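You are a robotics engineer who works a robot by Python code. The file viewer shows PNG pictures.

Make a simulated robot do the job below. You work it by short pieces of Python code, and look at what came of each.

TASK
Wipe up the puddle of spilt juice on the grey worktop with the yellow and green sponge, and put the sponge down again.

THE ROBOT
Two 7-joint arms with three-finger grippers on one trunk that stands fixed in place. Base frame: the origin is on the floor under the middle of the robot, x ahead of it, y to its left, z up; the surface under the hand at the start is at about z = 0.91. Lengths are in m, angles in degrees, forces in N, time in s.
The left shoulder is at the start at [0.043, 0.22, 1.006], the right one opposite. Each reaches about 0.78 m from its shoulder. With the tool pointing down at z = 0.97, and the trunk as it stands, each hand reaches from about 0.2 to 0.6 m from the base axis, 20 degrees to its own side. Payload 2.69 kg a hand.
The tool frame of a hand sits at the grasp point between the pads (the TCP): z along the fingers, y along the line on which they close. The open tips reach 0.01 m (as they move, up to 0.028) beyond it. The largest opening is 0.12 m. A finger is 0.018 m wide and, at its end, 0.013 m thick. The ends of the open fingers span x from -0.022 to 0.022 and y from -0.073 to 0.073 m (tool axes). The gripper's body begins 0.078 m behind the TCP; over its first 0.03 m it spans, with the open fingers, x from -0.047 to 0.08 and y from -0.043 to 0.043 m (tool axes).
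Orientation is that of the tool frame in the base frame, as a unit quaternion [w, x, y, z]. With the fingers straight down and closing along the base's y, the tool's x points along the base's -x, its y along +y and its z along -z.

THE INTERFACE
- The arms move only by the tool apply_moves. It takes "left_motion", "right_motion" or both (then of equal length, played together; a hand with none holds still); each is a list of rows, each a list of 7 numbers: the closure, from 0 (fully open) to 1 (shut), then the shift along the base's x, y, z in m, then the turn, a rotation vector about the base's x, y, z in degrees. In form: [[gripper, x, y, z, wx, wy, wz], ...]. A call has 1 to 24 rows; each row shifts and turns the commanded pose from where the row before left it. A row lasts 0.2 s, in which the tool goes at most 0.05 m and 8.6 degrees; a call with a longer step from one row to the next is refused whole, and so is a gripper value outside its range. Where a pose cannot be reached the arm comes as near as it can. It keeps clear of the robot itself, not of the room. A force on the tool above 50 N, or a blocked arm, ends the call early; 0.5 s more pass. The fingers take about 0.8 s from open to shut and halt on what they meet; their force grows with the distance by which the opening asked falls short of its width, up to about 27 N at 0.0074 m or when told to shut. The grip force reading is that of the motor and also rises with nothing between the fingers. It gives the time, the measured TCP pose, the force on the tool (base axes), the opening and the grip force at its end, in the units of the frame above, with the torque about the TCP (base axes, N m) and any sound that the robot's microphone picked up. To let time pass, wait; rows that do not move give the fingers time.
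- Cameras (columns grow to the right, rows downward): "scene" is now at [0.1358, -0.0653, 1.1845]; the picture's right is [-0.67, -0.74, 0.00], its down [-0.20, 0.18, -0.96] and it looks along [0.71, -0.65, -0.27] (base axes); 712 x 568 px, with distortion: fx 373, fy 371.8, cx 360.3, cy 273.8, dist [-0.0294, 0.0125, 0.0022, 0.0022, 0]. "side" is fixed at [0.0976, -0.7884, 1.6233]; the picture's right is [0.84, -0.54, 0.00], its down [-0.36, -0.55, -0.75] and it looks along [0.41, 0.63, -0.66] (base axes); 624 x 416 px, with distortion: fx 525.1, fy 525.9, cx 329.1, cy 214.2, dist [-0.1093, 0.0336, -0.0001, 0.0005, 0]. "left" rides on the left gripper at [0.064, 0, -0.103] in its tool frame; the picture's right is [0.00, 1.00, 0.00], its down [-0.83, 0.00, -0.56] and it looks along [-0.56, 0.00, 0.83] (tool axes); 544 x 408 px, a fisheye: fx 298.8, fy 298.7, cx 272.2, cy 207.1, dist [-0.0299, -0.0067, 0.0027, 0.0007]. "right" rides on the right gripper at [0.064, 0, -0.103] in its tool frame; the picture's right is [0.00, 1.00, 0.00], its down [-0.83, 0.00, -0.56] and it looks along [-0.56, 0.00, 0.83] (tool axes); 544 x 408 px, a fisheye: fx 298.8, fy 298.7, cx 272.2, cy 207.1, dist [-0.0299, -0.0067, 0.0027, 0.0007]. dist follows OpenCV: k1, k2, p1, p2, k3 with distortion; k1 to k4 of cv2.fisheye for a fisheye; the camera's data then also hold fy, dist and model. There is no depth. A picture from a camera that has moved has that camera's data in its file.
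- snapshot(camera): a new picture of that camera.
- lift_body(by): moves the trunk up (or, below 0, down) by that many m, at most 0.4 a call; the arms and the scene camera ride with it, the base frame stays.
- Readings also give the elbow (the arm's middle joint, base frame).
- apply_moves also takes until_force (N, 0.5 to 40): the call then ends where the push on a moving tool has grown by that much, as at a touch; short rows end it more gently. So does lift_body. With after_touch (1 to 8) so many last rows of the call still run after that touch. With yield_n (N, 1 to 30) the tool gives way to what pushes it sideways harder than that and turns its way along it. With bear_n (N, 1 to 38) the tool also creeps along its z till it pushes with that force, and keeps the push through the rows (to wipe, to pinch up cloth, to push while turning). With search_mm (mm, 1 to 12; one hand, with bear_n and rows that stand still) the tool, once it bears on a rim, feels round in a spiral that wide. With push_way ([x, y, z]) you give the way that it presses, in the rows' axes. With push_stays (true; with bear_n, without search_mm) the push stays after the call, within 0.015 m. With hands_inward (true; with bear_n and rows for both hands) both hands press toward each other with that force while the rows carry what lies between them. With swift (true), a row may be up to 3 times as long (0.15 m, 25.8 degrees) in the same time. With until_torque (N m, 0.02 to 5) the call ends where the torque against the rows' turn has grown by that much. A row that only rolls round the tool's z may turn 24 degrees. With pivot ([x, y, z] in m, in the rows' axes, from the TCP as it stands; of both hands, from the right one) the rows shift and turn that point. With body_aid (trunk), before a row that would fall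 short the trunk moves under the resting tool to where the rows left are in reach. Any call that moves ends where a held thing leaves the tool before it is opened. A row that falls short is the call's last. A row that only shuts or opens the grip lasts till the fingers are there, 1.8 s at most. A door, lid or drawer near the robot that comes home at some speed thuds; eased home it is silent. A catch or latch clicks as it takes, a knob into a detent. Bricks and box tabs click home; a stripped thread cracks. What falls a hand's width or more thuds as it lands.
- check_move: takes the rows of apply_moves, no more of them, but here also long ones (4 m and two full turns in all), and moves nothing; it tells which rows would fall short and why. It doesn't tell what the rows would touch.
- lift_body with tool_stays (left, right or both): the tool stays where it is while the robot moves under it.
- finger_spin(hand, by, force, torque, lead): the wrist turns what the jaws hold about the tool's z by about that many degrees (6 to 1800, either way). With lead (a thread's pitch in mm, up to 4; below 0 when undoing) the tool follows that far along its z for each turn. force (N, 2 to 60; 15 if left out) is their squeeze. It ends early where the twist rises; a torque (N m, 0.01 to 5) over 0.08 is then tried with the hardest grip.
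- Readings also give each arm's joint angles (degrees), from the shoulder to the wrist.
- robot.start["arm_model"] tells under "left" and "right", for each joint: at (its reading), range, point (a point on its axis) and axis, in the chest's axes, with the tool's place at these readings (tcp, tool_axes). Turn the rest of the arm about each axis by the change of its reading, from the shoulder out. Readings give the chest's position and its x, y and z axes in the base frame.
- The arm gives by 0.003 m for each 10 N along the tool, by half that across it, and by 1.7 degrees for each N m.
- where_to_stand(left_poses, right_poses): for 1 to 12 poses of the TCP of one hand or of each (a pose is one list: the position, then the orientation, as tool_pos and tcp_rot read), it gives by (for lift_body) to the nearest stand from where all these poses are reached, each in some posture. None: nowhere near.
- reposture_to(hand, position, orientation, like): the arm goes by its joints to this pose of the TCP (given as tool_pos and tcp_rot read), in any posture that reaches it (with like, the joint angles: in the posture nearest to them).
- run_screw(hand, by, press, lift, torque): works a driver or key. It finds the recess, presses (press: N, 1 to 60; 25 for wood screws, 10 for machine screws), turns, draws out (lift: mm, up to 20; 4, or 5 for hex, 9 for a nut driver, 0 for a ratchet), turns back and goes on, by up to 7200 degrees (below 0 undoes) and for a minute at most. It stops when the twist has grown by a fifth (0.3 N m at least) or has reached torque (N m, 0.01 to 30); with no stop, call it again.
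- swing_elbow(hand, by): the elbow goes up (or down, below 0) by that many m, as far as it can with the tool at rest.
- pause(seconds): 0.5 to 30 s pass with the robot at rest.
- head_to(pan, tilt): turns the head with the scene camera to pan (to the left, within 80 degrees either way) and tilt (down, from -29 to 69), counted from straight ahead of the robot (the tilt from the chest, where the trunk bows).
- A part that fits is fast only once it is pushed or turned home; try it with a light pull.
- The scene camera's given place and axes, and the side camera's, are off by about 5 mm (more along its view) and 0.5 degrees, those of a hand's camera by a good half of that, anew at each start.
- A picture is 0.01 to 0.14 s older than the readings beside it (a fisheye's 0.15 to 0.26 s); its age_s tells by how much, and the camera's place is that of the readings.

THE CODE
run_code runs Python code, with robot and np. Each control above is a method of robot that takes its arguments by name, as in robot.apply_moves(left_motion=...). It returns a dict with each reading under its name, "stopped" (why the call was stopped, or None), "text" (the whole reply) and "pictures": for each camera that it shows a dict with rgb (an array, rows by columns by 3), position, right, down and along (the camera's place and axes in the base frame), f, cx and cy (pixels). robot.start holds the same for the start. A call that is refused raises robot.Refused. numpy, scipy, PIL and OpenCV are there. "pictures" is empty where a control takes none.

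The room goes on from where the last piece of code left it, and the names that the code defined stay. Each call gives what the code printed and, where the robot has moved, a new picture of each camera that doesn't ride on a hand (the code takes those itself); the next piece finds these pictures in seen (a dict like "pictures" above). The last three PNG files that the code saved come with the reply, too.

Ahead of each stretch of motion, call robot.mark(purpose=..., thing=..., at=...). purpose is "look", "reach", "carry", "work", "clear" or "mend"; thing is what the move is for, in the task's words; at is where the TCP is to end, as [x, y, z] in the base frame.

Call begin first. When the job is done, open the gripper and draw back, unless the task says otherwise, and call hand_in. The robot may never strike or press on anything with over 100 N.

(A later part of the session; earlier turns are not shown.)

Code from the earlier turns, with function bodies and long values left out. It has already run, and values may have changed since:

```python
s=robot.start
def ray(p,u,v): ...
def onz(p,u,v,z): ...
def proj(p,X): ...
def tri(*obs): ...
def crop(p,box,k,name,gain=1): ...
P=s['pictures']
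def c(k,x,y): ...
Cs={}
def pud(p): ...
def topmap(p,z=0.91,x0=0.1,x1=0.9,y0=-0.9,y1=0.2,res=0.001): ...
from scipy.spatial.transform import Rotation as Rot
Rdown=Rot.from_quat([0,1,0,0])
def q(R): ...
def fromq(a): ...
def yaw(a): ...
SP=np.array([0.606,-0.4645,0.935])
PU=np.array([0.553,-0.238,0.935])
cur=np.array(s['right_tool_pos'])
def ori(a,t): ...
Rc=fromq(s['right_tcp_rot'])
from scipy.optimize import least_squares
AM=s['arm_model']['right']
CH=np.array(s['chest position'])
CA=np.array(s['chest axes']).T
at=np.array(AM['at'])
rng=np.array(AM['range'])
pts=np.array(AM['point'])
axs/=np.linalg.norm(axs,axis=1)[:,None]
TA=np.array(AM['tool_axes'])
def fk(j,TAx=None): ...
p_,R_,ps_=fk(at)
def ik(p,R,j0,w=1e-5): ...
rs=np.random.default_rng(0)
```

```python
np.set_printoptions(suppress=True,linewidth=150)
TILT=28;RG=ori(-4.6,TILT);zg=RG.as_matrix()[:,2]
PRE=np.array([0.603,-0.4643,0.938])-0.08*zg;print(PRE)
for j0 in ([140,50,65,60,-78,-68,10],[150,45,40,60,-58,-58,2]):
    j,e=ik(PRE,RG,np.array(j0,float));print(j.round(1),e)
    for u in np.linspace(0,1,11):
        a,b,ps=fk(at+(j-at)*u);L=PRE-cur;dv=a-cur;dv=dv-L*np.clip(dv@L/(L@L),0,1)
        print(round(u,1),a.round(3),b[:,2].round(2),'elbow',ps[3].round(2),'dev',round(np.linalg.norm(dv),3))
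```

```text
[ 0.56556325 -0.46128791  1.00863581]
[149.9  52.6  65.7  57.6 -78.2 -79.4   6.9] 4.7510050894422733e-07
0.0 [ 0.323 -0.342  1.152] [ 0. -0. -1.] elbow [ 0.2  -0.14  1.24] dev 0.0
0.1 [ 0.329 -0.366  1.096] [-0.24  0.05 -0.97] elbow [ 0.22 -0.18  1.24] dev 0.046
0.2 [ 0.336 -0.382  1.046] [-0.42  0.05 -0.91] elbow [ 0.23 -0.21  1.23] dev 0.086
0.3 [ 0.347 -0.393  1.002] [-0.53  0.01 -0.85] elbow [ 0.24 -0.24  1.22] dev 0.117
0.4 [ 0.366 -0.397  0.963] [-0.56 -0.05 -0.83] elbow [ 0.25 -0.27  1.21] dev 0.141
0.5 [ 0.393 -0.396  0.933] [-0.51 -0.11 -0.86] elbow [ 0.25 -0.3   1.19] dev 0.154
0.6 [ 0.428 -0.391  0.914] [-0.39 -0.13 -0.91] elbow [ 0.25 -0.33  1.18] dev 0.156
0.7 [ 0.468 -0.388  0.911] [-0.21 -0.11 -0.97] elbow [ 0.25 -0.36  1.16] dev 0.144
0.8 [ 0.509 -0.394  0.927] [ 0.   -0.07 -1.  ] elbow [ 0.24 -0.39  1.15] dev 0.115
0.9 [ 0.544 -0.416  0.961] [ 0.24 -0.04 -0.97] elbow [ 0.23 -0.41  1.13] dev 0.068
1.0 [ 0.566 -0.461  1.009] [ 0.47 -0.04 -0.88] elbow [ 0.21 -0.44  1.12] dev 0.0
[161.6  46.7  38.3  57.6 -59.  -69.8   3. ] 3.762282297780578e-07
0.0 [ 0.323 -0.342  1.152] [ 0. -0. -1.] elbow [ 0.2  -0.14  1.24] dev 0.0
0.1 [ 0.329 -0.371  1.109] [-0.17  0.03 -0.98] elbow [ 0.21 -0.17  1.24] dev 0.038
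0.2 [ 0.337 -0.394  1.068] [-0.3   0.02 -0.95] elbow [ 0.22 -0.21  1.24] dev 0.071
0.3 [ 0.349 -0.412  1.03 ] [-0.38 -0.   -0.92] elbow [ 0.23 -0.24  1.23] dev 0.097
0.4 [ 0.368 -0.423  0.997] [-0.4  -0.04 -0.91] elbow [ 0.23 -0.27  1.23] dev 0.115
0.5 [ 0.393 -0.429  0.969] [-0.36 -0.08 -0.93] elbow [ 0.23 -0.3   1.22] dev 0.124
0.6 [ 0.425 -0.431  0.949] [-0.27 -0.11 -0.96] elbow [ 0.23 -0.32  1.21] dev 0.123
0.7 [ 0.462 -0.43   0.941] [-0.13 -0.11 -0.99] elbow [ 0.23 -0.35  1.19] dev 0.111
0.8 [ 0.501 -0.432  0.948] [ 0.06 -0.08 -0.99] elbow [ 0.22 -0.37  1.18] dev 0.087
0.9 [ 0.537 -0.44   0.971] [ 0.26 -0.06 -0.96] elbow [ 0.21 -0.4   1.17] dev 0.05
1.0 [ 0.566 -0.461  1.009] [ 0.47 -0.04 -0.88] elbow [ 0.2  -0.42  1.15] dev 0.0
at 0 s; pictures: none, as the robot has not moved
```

```python
G=np.array([0.603,-0.4643,0.938])
for t in [28,32]:
  R=ori(-4.6,t);z=R.as_matrix()[:,2]
  for dd in [0.07,0.1,0.13,0.16]:
    pre=G-dd*z
    for j0 in ([150,52,65,60,-78,-78,7],[160,47,40,60,-58,-70,2],[167,40,20,60,-40,-65,-3]):
        j,e=ik(pre,R,np.array(j0,float))
        path=np.array([fk(at+(j-at)*u)[0] for u in np.linspace(0,1,21)])
        print(t,dd,pre.round(3),j.round(0),round(e,4),'minz',path[:,2].min().round(3),'sink',(pre[2]-path[:,2].min()).round(3))
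```

```text
28 0.07 [ 0.57  -0.462  1.   ] [149.  52.  65.  57. -78. -78.   7.] 0.0 minz 0.906 sink 0.094
28 0.07 [ 0.57  -0.462  1.   ] [160.  47.  39.  57. -59. -69.   3.] 0.0 minz 0.934 sink 0.066
28 0.07 [ 0.57  -0.462  1.   ] [165.  40.  19.  57. -41. -62.  -3.] 0.0 minz 0.958 sink 0.042
28 0.1 [ 0.556 -0.461  1.026] [153.  53.  65.  58. -78. -82.   7.] 0.0 minz 0.924 sink 0.103
28 0.1 [ 0.556 -0.461  1.026] [164.  47.  39.  58. -60. -72.   3.] 0.0 minz 0.953 sink 0.073
28 0.1 [ 0.556 -0.461  1.026] [170.  40.  19.  58. -42. -65.  -3.] 0.0 minz 0.978 sink 0.048
28 0.13 [ 0.542 -0.459  1.053] [156.  53.  66.  58. -78. -85.   7.] 0.0 minz 0.943 sink 0.11
28 0.13 [ 0.542 -0.459  1.053] [168.  47.  39.  58. -60. -76.   3.] 0.0 minz 0.973 sink 0.08
28 0.13 [ 0.542 -0.459  1.053] [170.  44.  32.  58. -54. -73.   1.] 0.0 minz 0.982 sink 0.071
28 0.16 [ 0.528 -0.458  1.079] [159.  52.  66.  57. -78. -89.   7.] 0.0 minz 0.963 sink 0.116
28 0.16 [ 0.528 -0.458  1.079] [170.  47.  41.  57. -61. -81.   3.] 0.0 minz 0.99 sink 0.089
28 0.16 [ 0.528 -0.458  1.079] [170.  47.  41.  57. -61. -81.   3.] 0.0 minz 0.99 sink 0.089
32 0.07 [ 0.566 -0.461  0.997] [151.  57.  64.  66. -81. -74.  11.] 0.0 minz 0.886 sink 0.111
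32 0.07 [ 0.566 -0.461  0.997] [164.  51.  37.  66. -64. -63.   7.] 0.0 minz 0.92 sink 0.077
32 0.07 [ 0.566 -0.461  0.997] [170.  44.  19.  66. -47. -56.   1.] 0.0 minz 0.944 sink 0.053
32 0.1 [ 0.55  -0.46   1.023] [155.  58.  65.  68. -81. -78.  11.] 0.0 minz 0.903 sink 0.119
32 0.1 [ 0.55  -0.46   1.023] [169.  52.  37.  68. -64. -67.   8.] 0.0 minz 0.938 sink 0.085
32 0.1 [ 0.55  -0.46   1.023] [170.  51.  34.  68. -62. -66.   7.] 0.0 minz 0.942 sink 0.08
32 0.13 [ 0.534 -0.459  1.048] [158.  59.  66.  68. -81. -82.  12.] 0.0 minz 0.921 sink 0.127
32 0.13 [ 0.534 -0.459  1.048] [170.  54.  44.  68. -69. -74.   9.] 0.0 minz 0.949 sink 0.1
32 0.13 [ 0.534 -0.459  1.048] [170.  54.  44.  68. -69. -74.   9.] 0.0 minz 0.949 sink 0.1
32 0.16 [ 0.518 -0.458  1.074] [162.  59.  66.  68. -81. -86.  12.] 0.0 minz 0.94 sink 0.133
32 0.16 [ 0.518 -0.458  1.074] [170.  56.  51.  68. -73. -80.  10.] 0.0 minz 0.958 sink 0.116
32 0.16 [ 0.518 -0.458  1.074] [170.  56.  51.  68. -73. -80.  10.] 0.0 minz 0.958 sink 0.116
at 0 s; pictures: none, as the robot has not moved
```

```python
TILT=26;RG=ori(-4.6,TILT);zg=RG.as_matrix()[:,2]
PRE=G-0.085*zg
j,e=ik(PRE,RG,np.array([163,39,22,52,-42,-66,-3.]))
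path=np.array([fk(at+(j-at)*u)[0] for u in np.linspace(0,1,21)]);print(PRE,j.round(1),e,path[:,2].min())
print(path[::2].round(3))
if PRE[2]-path[:,2].min()<0.048:
    robot.mark(purpose='reach',thing='yellow and green sponge',at=[float(v) for v in G])
    try:
        r=robot.reposture_to(hand='right',position=[float(v) for v in PRE],orientation=q(RG),like=[float(v) for v in j]);print(r['text'])
        R1=robot.snapshot(camera='right')['pictures']['right']
        crop(R1,(0,0,544,408),2,'r1.png',1.3)
    except robot.Refused as e: print('refused',e)
```

```text
[ 0.56585848 -0.46131166  1.01439749] [164.1  38.7  22.3  52.3 -41.9 -68.1  -4.2] 1.1267093448402044e-07 0.9712952763888303
[[ 0.323 -0.342  1.152]
 [ 0.333 -0.37   1.117]
 [ 0.345 -0.394  1.083]
 [ 0.36  -0.412  1.051]
 [ 0.38  -0.425  1.022]
 [ 0.406 -0.434  0.998]
 [ 0.436 -0.438  0.98 ]
 [ 0.469 -0.44   0.972]
 [ 0.504 -0.442  0.974]
 [ 0.537 -0.448  0.988]
 [ 0.566 -0.461  1.014]]
time: 2.9
left_tool_pos: [0.2941, 0.2827, 1.0966]
left_tcp_rot: [0.001, 0.0, 1.0, -0.001]
left_wrist_force: [0.3, 0.0, 0.5]
left_torque: [0.01, 0.01, 0.02]
left_finger_gap: 0.12
left_gripper_force: 0.0
left_joint angles: [3.9, 126.4, -118.1, 99.9, 135.4, 115.0, -133.8]
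left_elbow: [0.114, 0.4423, 1.1865]
right_tool_pos: [0.5659, -0.4615, 1.014]
right_tcp_rot: [0.224, 0.04, 0.974, -0.007]
right_wrist_force: [0.4, 1.7, 0.8]
right_torque: [-0.01, 0.04, -0.01]
right_finger_gap: 0.1201
right_gripper_force: 0.1
right_joint angles: [163.8, 37.8, 20.2, 51.7, -39.3, -67.5, -5.3]
right_elbow: [0.209, -0.3909, 1.1755]
trunk travel left (down, up): [-0.374, 0.064]
chest position: [0.0248, 0.0014, 1.0154]
chest axes: [[0.9261, 0.0, -0.3772], [0.0, 1.0, 0.0], [0.3772, 0.0, 0.9261]]
head pan, tilt: [-42.4, 15.9]
at 3 s; pictures: scene, side, r1.png
```

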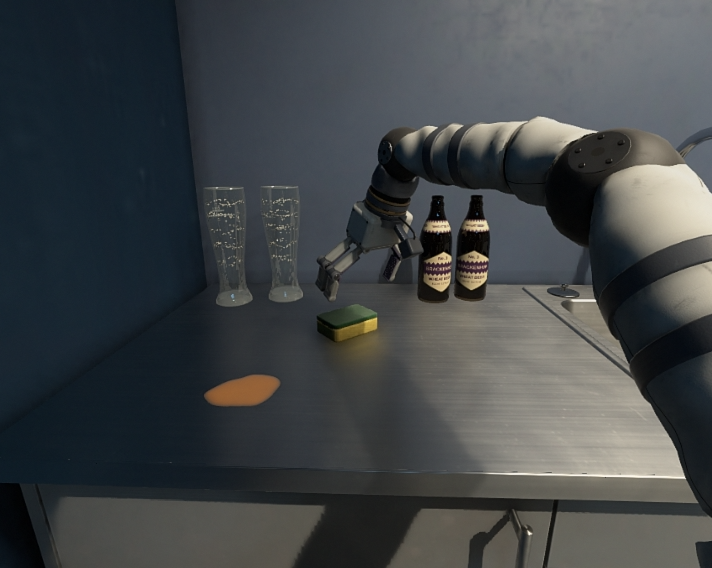

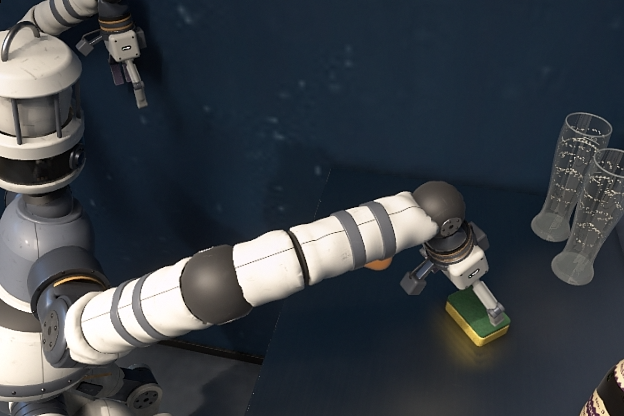

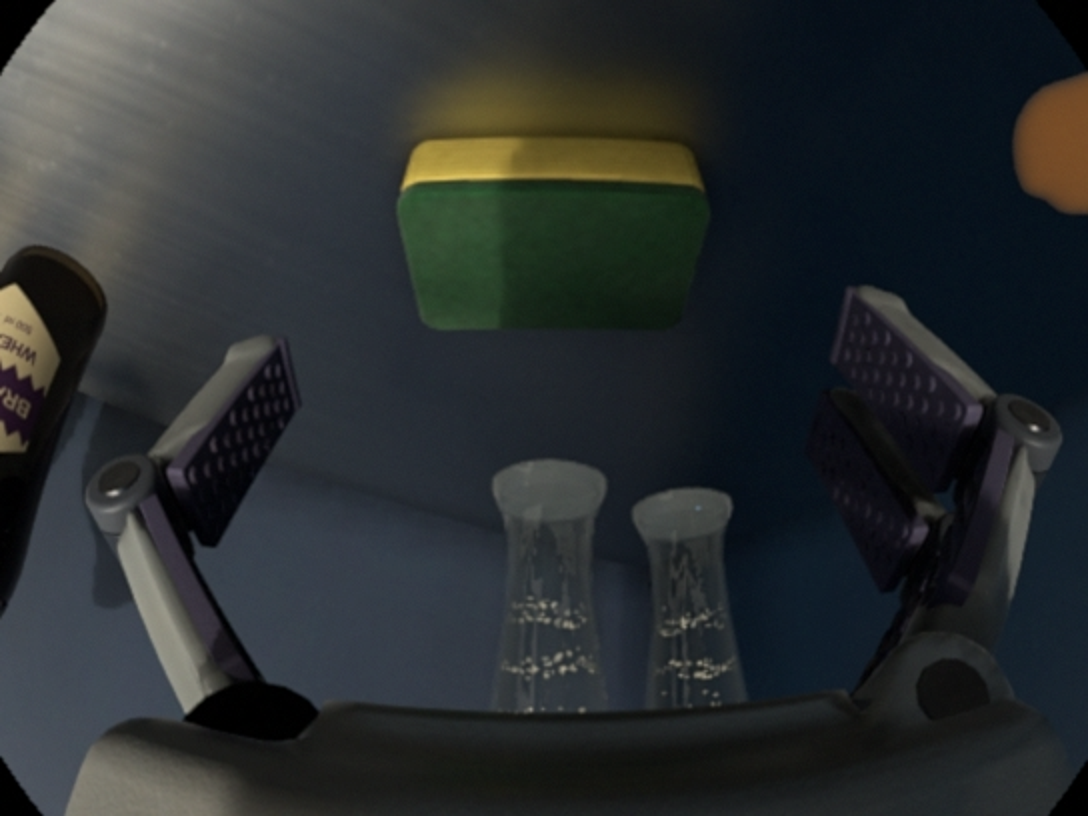

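```python
for n,(u,v) in {'D':(394,192),'A':(712,192),'B':(680,327),'C':(424,329)}.items():
    print(n,onz(R1,u/2-.25,v/2-.25,0.9378).round(4),Cs[n].round(4),(proj(R1,Cs[n])*2).round(0))
print(onz(R1,550/2,136/2,0.906),onz(R1,550/2,136/2,0.91))
# finger tips seen in the tool frame
tp=np.array(r['right_tool_pos']);Rt=fromq(r['right_tcp_rot']).as_matrix()
for X in [[.009,-.06,.01],[-.009,-.06,.01],[.022,.06,.01],[.004,.06,.01],[-.004,.06,.01],[-.022,.06,.01]]:
    print(X,(proj(R1,tp+Rt@X)*2).round(0))
def rows_through(p0,wps,g,step=0.03):
    out=[];p=np.array(p0,float)
    for w in wps:
        w=np.array(w,float);n=max(1,int(np.ceil(np.linalg.norm(w-p)/step)))
        out+=[[g,*map(float,(w-p)/n),0,0,0]]*n;p=w
    return out
wps=[G,G+[-.01,.01,.035],[.55,-.34,.97],[.55,-.34,.938],[.58,-.17,.938],[.53,-.16,.938],[.51,-.32,.938],[.59,-.32,.938],[.6,-.16,.938]]
rows=rows_through(tp,wps,0,0.06);print(len(rows))
print(robot.check_move(right_motion=rows)['text'])
```

```text
D [ 0.5698 -0.5072  0.9378] [ 0.5704 -0.5089  0.9385] [[388. 195.]]
A [ 0.5768 -0.4123  0.9378] [ 0.5783 -0.415   0.9373] [[702. 194.]]
B [ 0.6429 -0.416   0.9378] [ 0.6421 -0.4201  0.9377] [[669. 325.]]
C [ 0.6367 -0.5135  0.9378] [ 0.6345 -0.514   0.9379] [[421. 325.]]
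[ 0.57591029 -0.46059725  0.906     ] [ 0.57332386 -0.46044177  0.91      ]
[0.009, -0.06, 0.01] [[279. 335.]]
[-0.009, -0.06, 0.01] [[294. 402.]]
[0.022, 0.06, 0.01] [[824. 285.]]
[0.004, 0.06, 0.01] [[808. 357.]]
[-0.004, 0.06, 0.01] [[801. 387.]]
[-0.022, 0.06, 0.01] [[784. 448.]]
19
every row is in reach
at 3 s; pictures: scene, side
```

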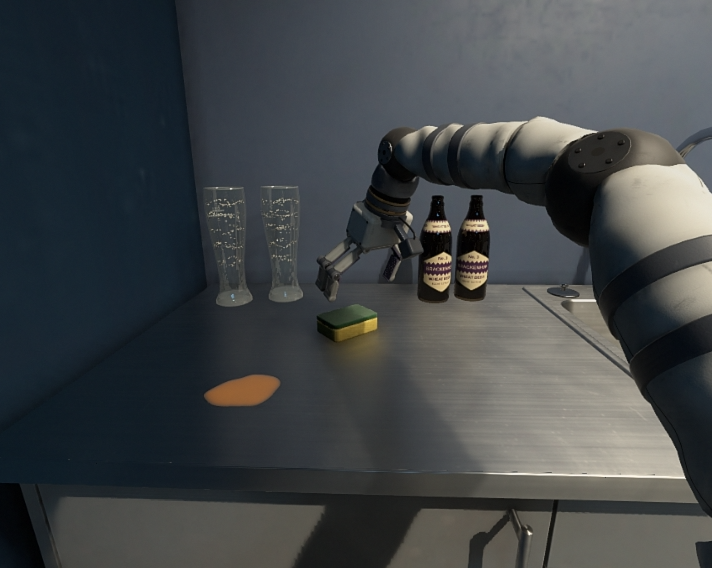

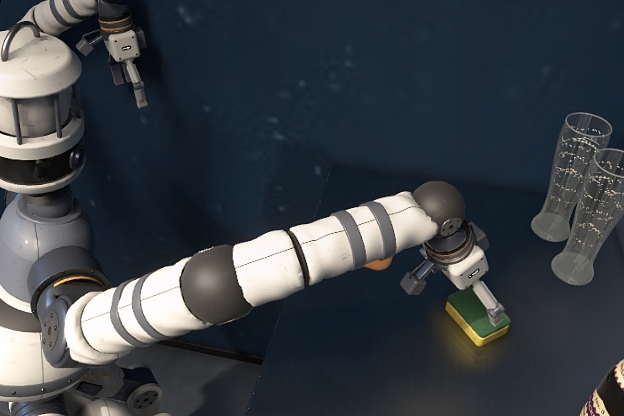

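```python
def show(r):
    print({k:r[k] for k in ['stopped','time','right_tool_pos','right_tcp_rot','right_wrist_force','right_torque','right_finger_gap','right_gripper_force','right_joint angles','right_elbow']})
    print([l for l in r['text'].split('\n') if not l.startswith(('left_','right_','chest','trunk','head','time'))])
G=np.array([0.603,-0.4622,0.9395])
robot.mark(purpose='reach',thing='yellow and green sponge',at=[float(v) for v in G])
d=G-PRE
rows=[[0,*map(float,d*f),0,0,0] for f in [.25,.3,.25,.13,.07]]+[[0.3,0,0,0,0,0,0]]*2
r=robot.apply_moves(right_motion=rows);show(r)
R2=robot.snapshot(camera='right')['pictures']['right'];crop(R2,(0,0,544,408),2,'r2.png',1.3)
S2=robot.snapshot(camera='scene')['pictures']['scene'];crop(S2,(280,250,430,360),7,'s2.png',1.3)
D2=robot.snapshot(camera='side')['pictures']['side'];crop(D2,(410,250,560,370),7,'d2.png',1.3)
```

```text
{'stopped': None, 'time': 5.3, 'right_tool_pos': [0.603, -0.4611, 0.9408], 'right_tcp_rot': [0.225, 0.039, 0.974, -0.008], 'right_wrist_force': [-0.2, 0.3, 2.1], 'right_torque': [0.04, 0.02, 0.0], 'right_finger_gap': 0.0854, 'right_gripper_force': 4.7, 'right_joint angles': [150.8, 36.5, 22.2, 46.3, -36.4, -60.0, -7.6], 'right_elbow': [0.2454, -0.3859, 1.1375]}
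["right joints allow a turn about the tool's z of: [200.0, -170.0]"]
at 5 s; pictures: scene, side, r2.png, s2.png, d2.png
```

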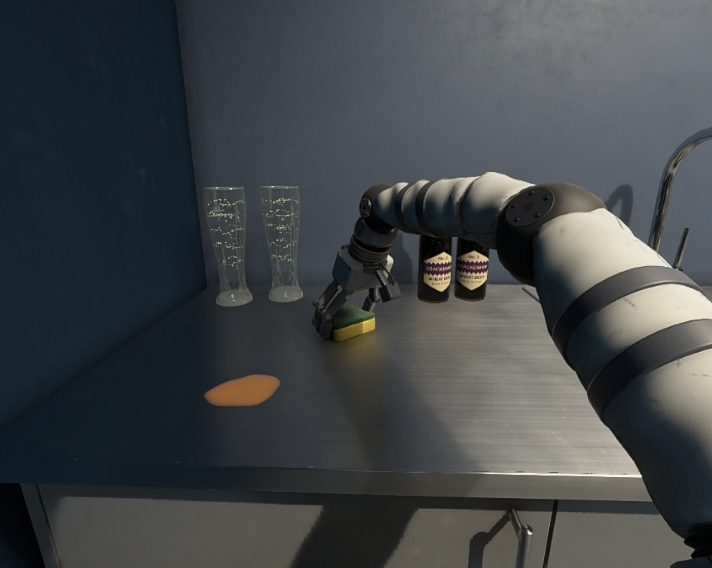

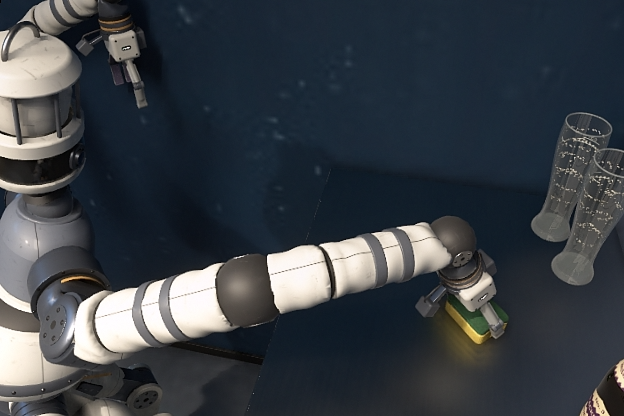

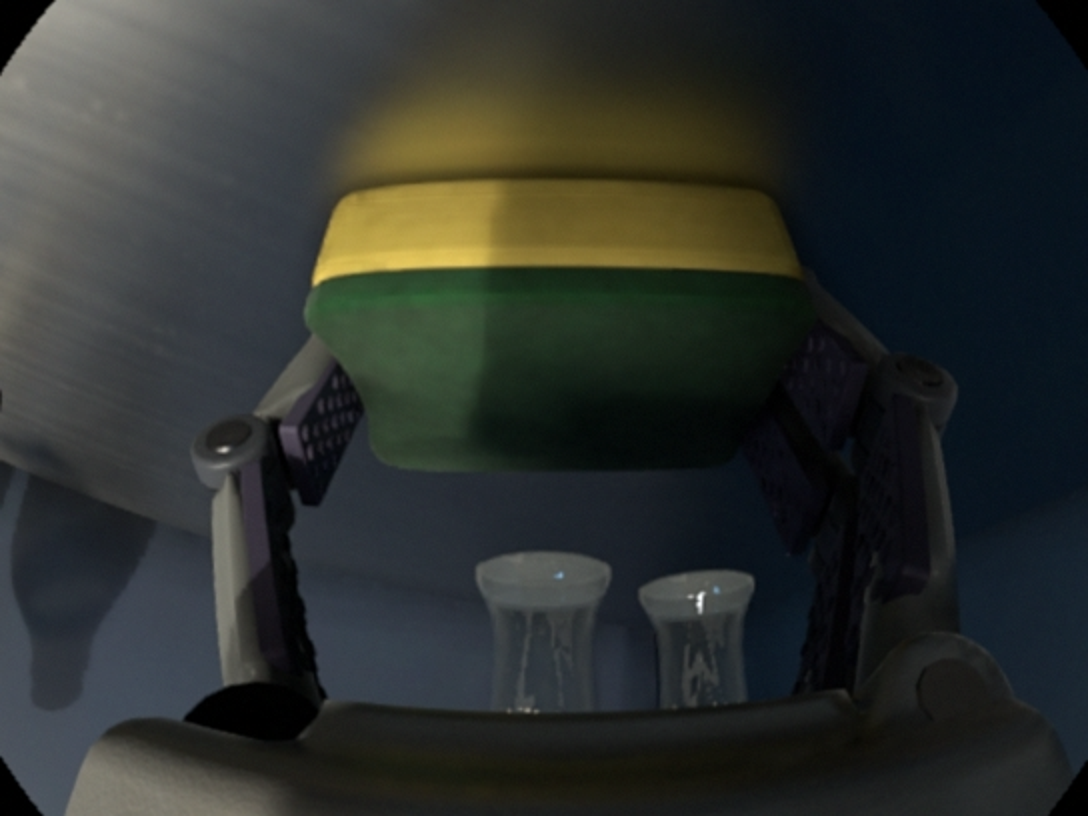

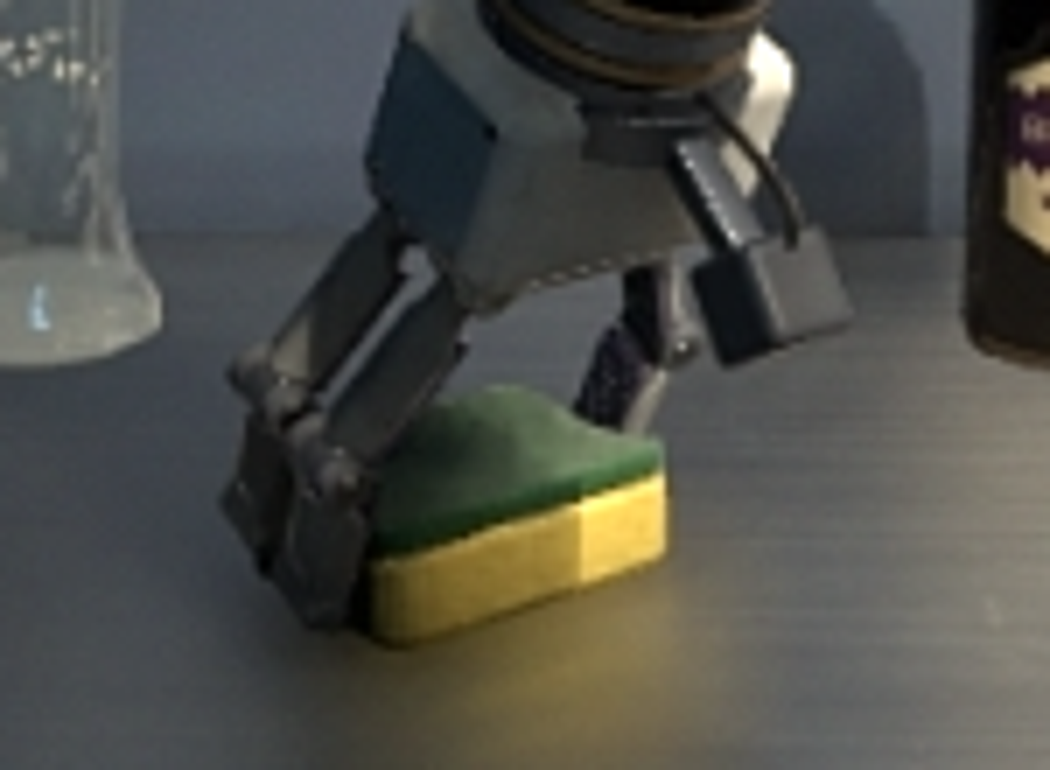

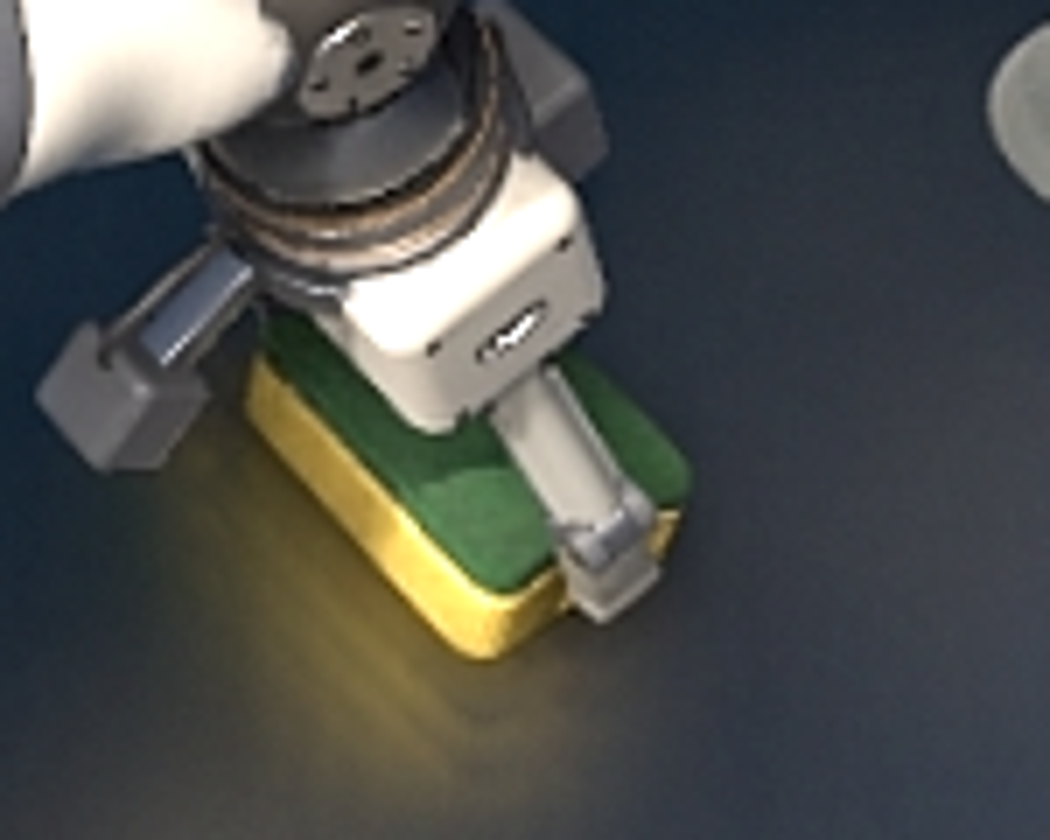

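```python
def intool(p,rr,u,v,y):
    o,d=ray(p,u,v);T=np.array(rr[0]);Rm=fromq(rr[1]).as_matrix();o=Rm.T@(o-T);d=Rm.T@d
    X=o+d*(y-o[1])/d[1];return X.round(4),(T+Rm@X).round(4)
a=([0.5659,-0.4615,1.014],[0.224,0.04,0.974,-0.007]);b=(r['right_tool_pos'],r['right_tcp_rot'])
print(intool(R1,a,186/2,471/2,-.06),intool(R1,a,217/2,545/2,-.06))
print(intool(R2,b,299/2,428/2,-.0427),intool(R2,b,319/2,504/2,-.0427))
print(intool(S2,b,280+308/7,250+626/7,.054),intool(S2,b,280+345/7,250+622/7,.0427))
crop(S2,(180,360,310,420),8,'p.png',1.2)
W=np.array([onz(P['right'],u,v,0.906) for u,v in pud(P['right'])])
ex=np.array([np.cos(np.radians(-4.6)),np.sin(np.radians(-4.6)),0]);ey=np.array([-ex[1],ex[0],0])
for k in ['scene','side','right']:
    W=np.array([onz(P[k],u,v,0.906) for u,v in pud(P[k])])-[0.553,-0.238,0.906]
    print(k,(W@ex).min(),(W@ex).max(),(W@ey).min(),(W@ey).max())
```

```text
(array([ 0.0074, -0.06  , -0.0365]), array([ 0.5385, -0.5196,  1.0433])) (array([-0.0097, -0.06  , -0.037 ]), array([ 0.5536, -0.5209,  1.0512]))
(array([ 0.011 , -0.0427, -0.0298]), array([ 0.5768, -0.5019,  0.9626])) (array([-0.0047, -0.0427, -0.0304]), array([ 0.5905, -0.503 ,  0.9701]))
(array([0.0212, 0.054 , 0.0275]), array([ 0.6004, -0.4067,  0.9069])) (array([0.0213, 0.0427, 0.0304]), array([ 0.6006, -0.418 ,  0.9042]))
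scene -0.03778505124343642 0.03174120740893404 -0.04606980328362476 0.04326085434714589
side -0.03954381771588772 0.03230927990731947 -0.0448622052057458 0.0464649950750305
right -0.035886951379692236 0.035366912505618985 -0.04423502624082079 0.047081997611255984
at 5 s; pictures: p.png
```

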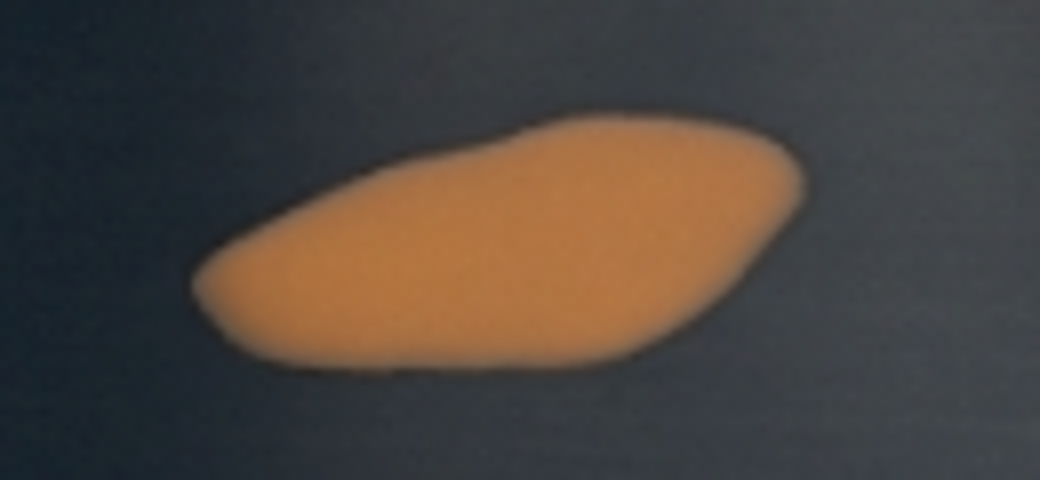

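```python
from scipy.interpolate import CubicSpline
GR=0.35
cmd=G.copy()
def rows_to(ps,g):
    global cmd
    out=[];p=cmd.copy()
    for w in ps:
        w=np.array(w,float);out.append([g,*map(float,w-p),0,0,0]);p=w
    return out,p
PC=np.array([0.5515,-0.237,0.0])
A0=PC-0.062*ex+[0,0,0.940]
ps=[]
for u,h in [(0.0,.010),(0.03,.025),(0.12,.036),(0.27,.04),(0.44,.04),(0.61,.04),(0.77,.037),(0.9,.03),(0.97,.02),(1,.011),(1,.005),(1,.002),(1,0),(1,0),(1,0),(1,0)]:
    ps.append(G+(A0-G)*u+[0,0,h])
rows,pe=rows_to(ps,GR)
ck=robot.check_move(right_motion=rows+[[GR,*map(float,ex*0.03),0,0,0]]*4)['text'];print(ck)
if ck.startswith('every'):
    robot.mark(purpose='carry',thing='yellow and green sponge',at=[float(v) for v in A0])
    r=robot.apply_moves(right_motion=rows);cmd=pe;show(r)
def look(n):
    global RR,SS,DD
    RR=robot.snapshot(camera='right')['pictures']['right'];crop(RR,(0,0,544,408),2,f'r{n}.png',1.4)
    SS=robot.snapshot(camera='scene')['pictures']['scene'];crop(SS,(130,300,370,470),5,f's{n}.png',1.5)
    DD=robot.snapshot(camera='side')['pictures']['side'];crop(DD,(280,180,460,320),6,f'd{n}.png',1.5)
look(3)
```

```text
every row is in reach
{'stopped': None, 'time': 8.6, 'right_tool_pos': [0.4904, -0.2324, 0.9421], 'right_tcp_rot': [0.226, 0.039, 0.973, -0.007], 'right_wrist_force': [-0.1, 0.5, 1.7], 'right_torque': [0.02, 0.0, 0.02], 'right_finger_gap': 0.08, 'right_gripper_force': 6.3, 'right_joint angles': [158.0, 47.2, 56.9, 108.1, -83.4, -70.3, 60.1], 'right_elbow': [0.2021, -0.4182, 1.1503]}
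["right joints allow a turn about the tool's z of: [110.0, -230.0]"]
at 9 s; pictures: scene, side, r3.png, s3.png, d3.png
```

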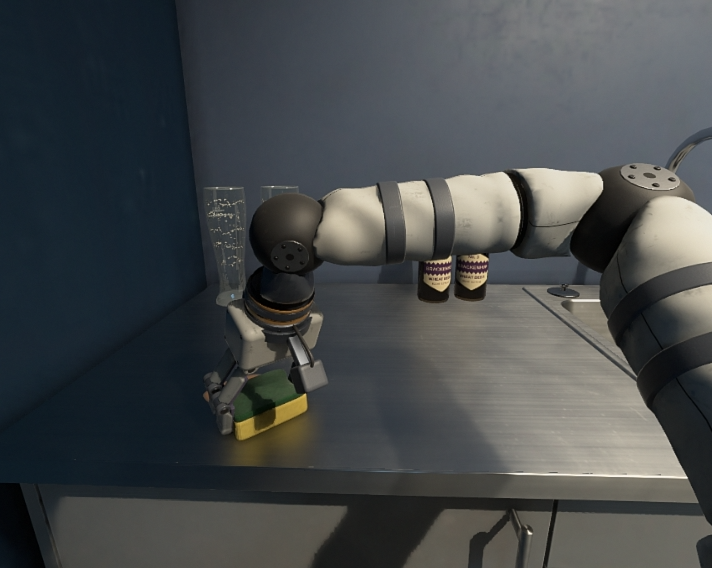

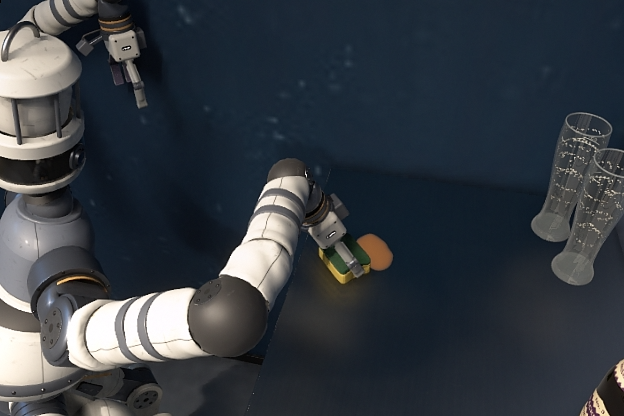

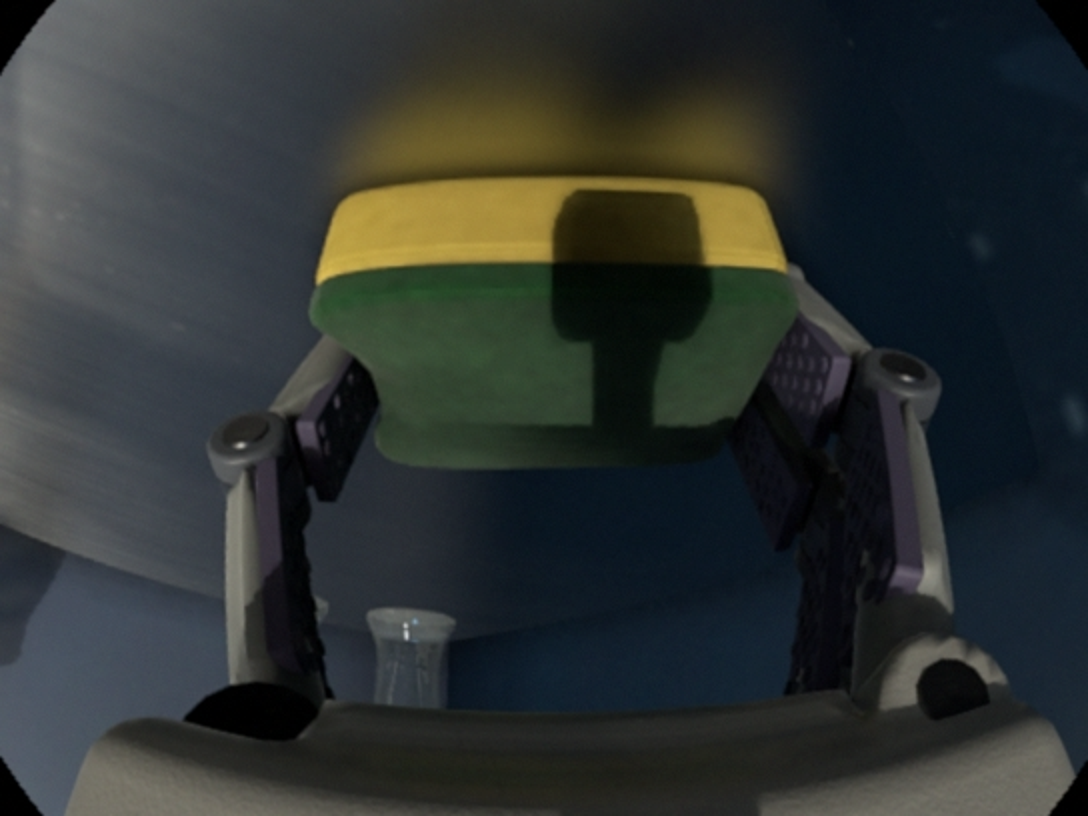

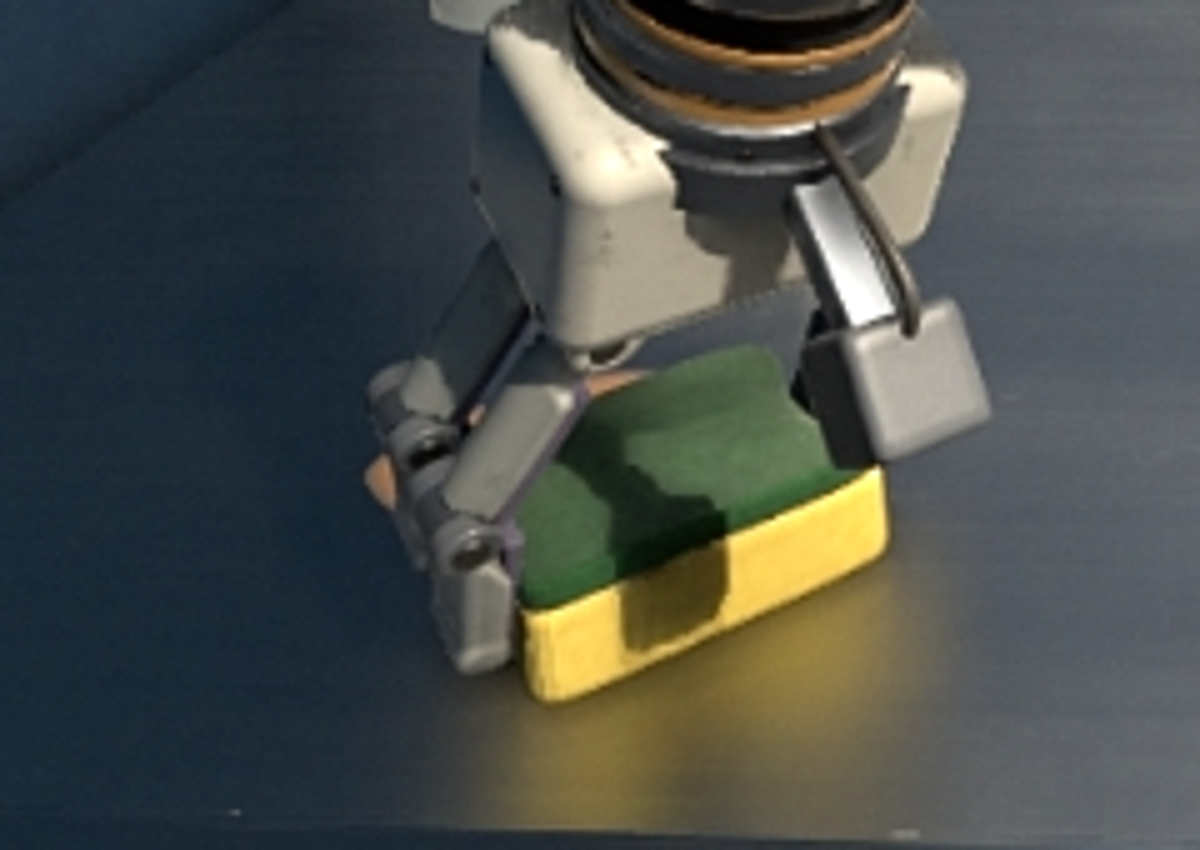

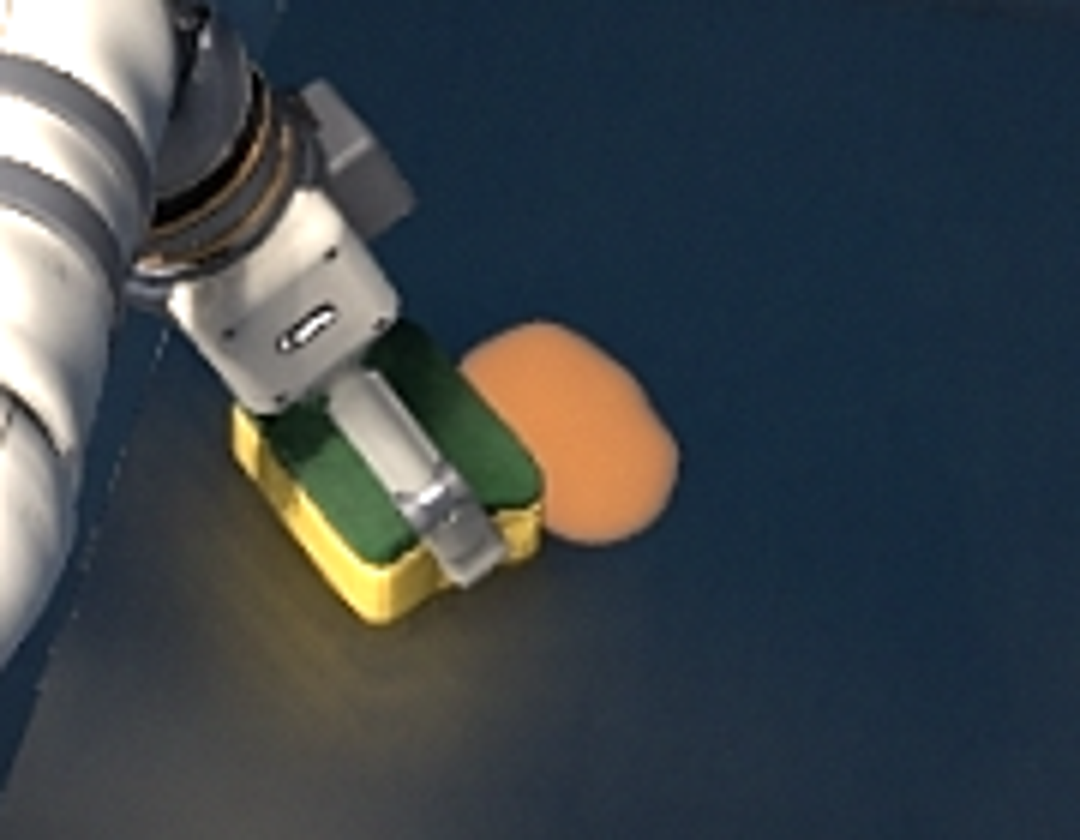

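```python
def L(a,b,z=0.940): return PC+a*ex+b*ey+[0,0,z]
n=22
ps=[L(-0.062+0.132*(i+1)/n,-0.012*min(1,(i+1)/5)) for i in range(n)]
rows,pe=rows_to(ps,GR)
robot.mark(purpose='work',thing='puddle of spilt juice',at=[float(v) for v in pe])
r=robot.apply_moves(right_motion=rows,bear_n=4,push_way=[0,0,-1]);cmd=pe;show(r)
look(4)
```

```text
{'stopped': None, 'time': 13.4, 'right_tool_pos': [0.6194, -0.2554, 0.9412], 'right_tcp_rot': [0.223, 0.038, 0.974, -0.006], 'right_wrist_force': [-2.7, -0.3, 4.1], 'right_torque': [0.0, 0.03, 0.02], 'right_finger_gap': 0.08, 'right_gripper_force': 6.0, 'right_joint angles': [143.7, 31.2, 58.0, 66.4, -74.2, -66.8, 35.0], 'right_elbow': [0.2744, -0.3526, 1.1286]}
["right joints allow a turn about the tool's z of: [140.0, -200.0]"]
at 13 s; pictures: scene, side, r4.png, s4.png, d4.png
```

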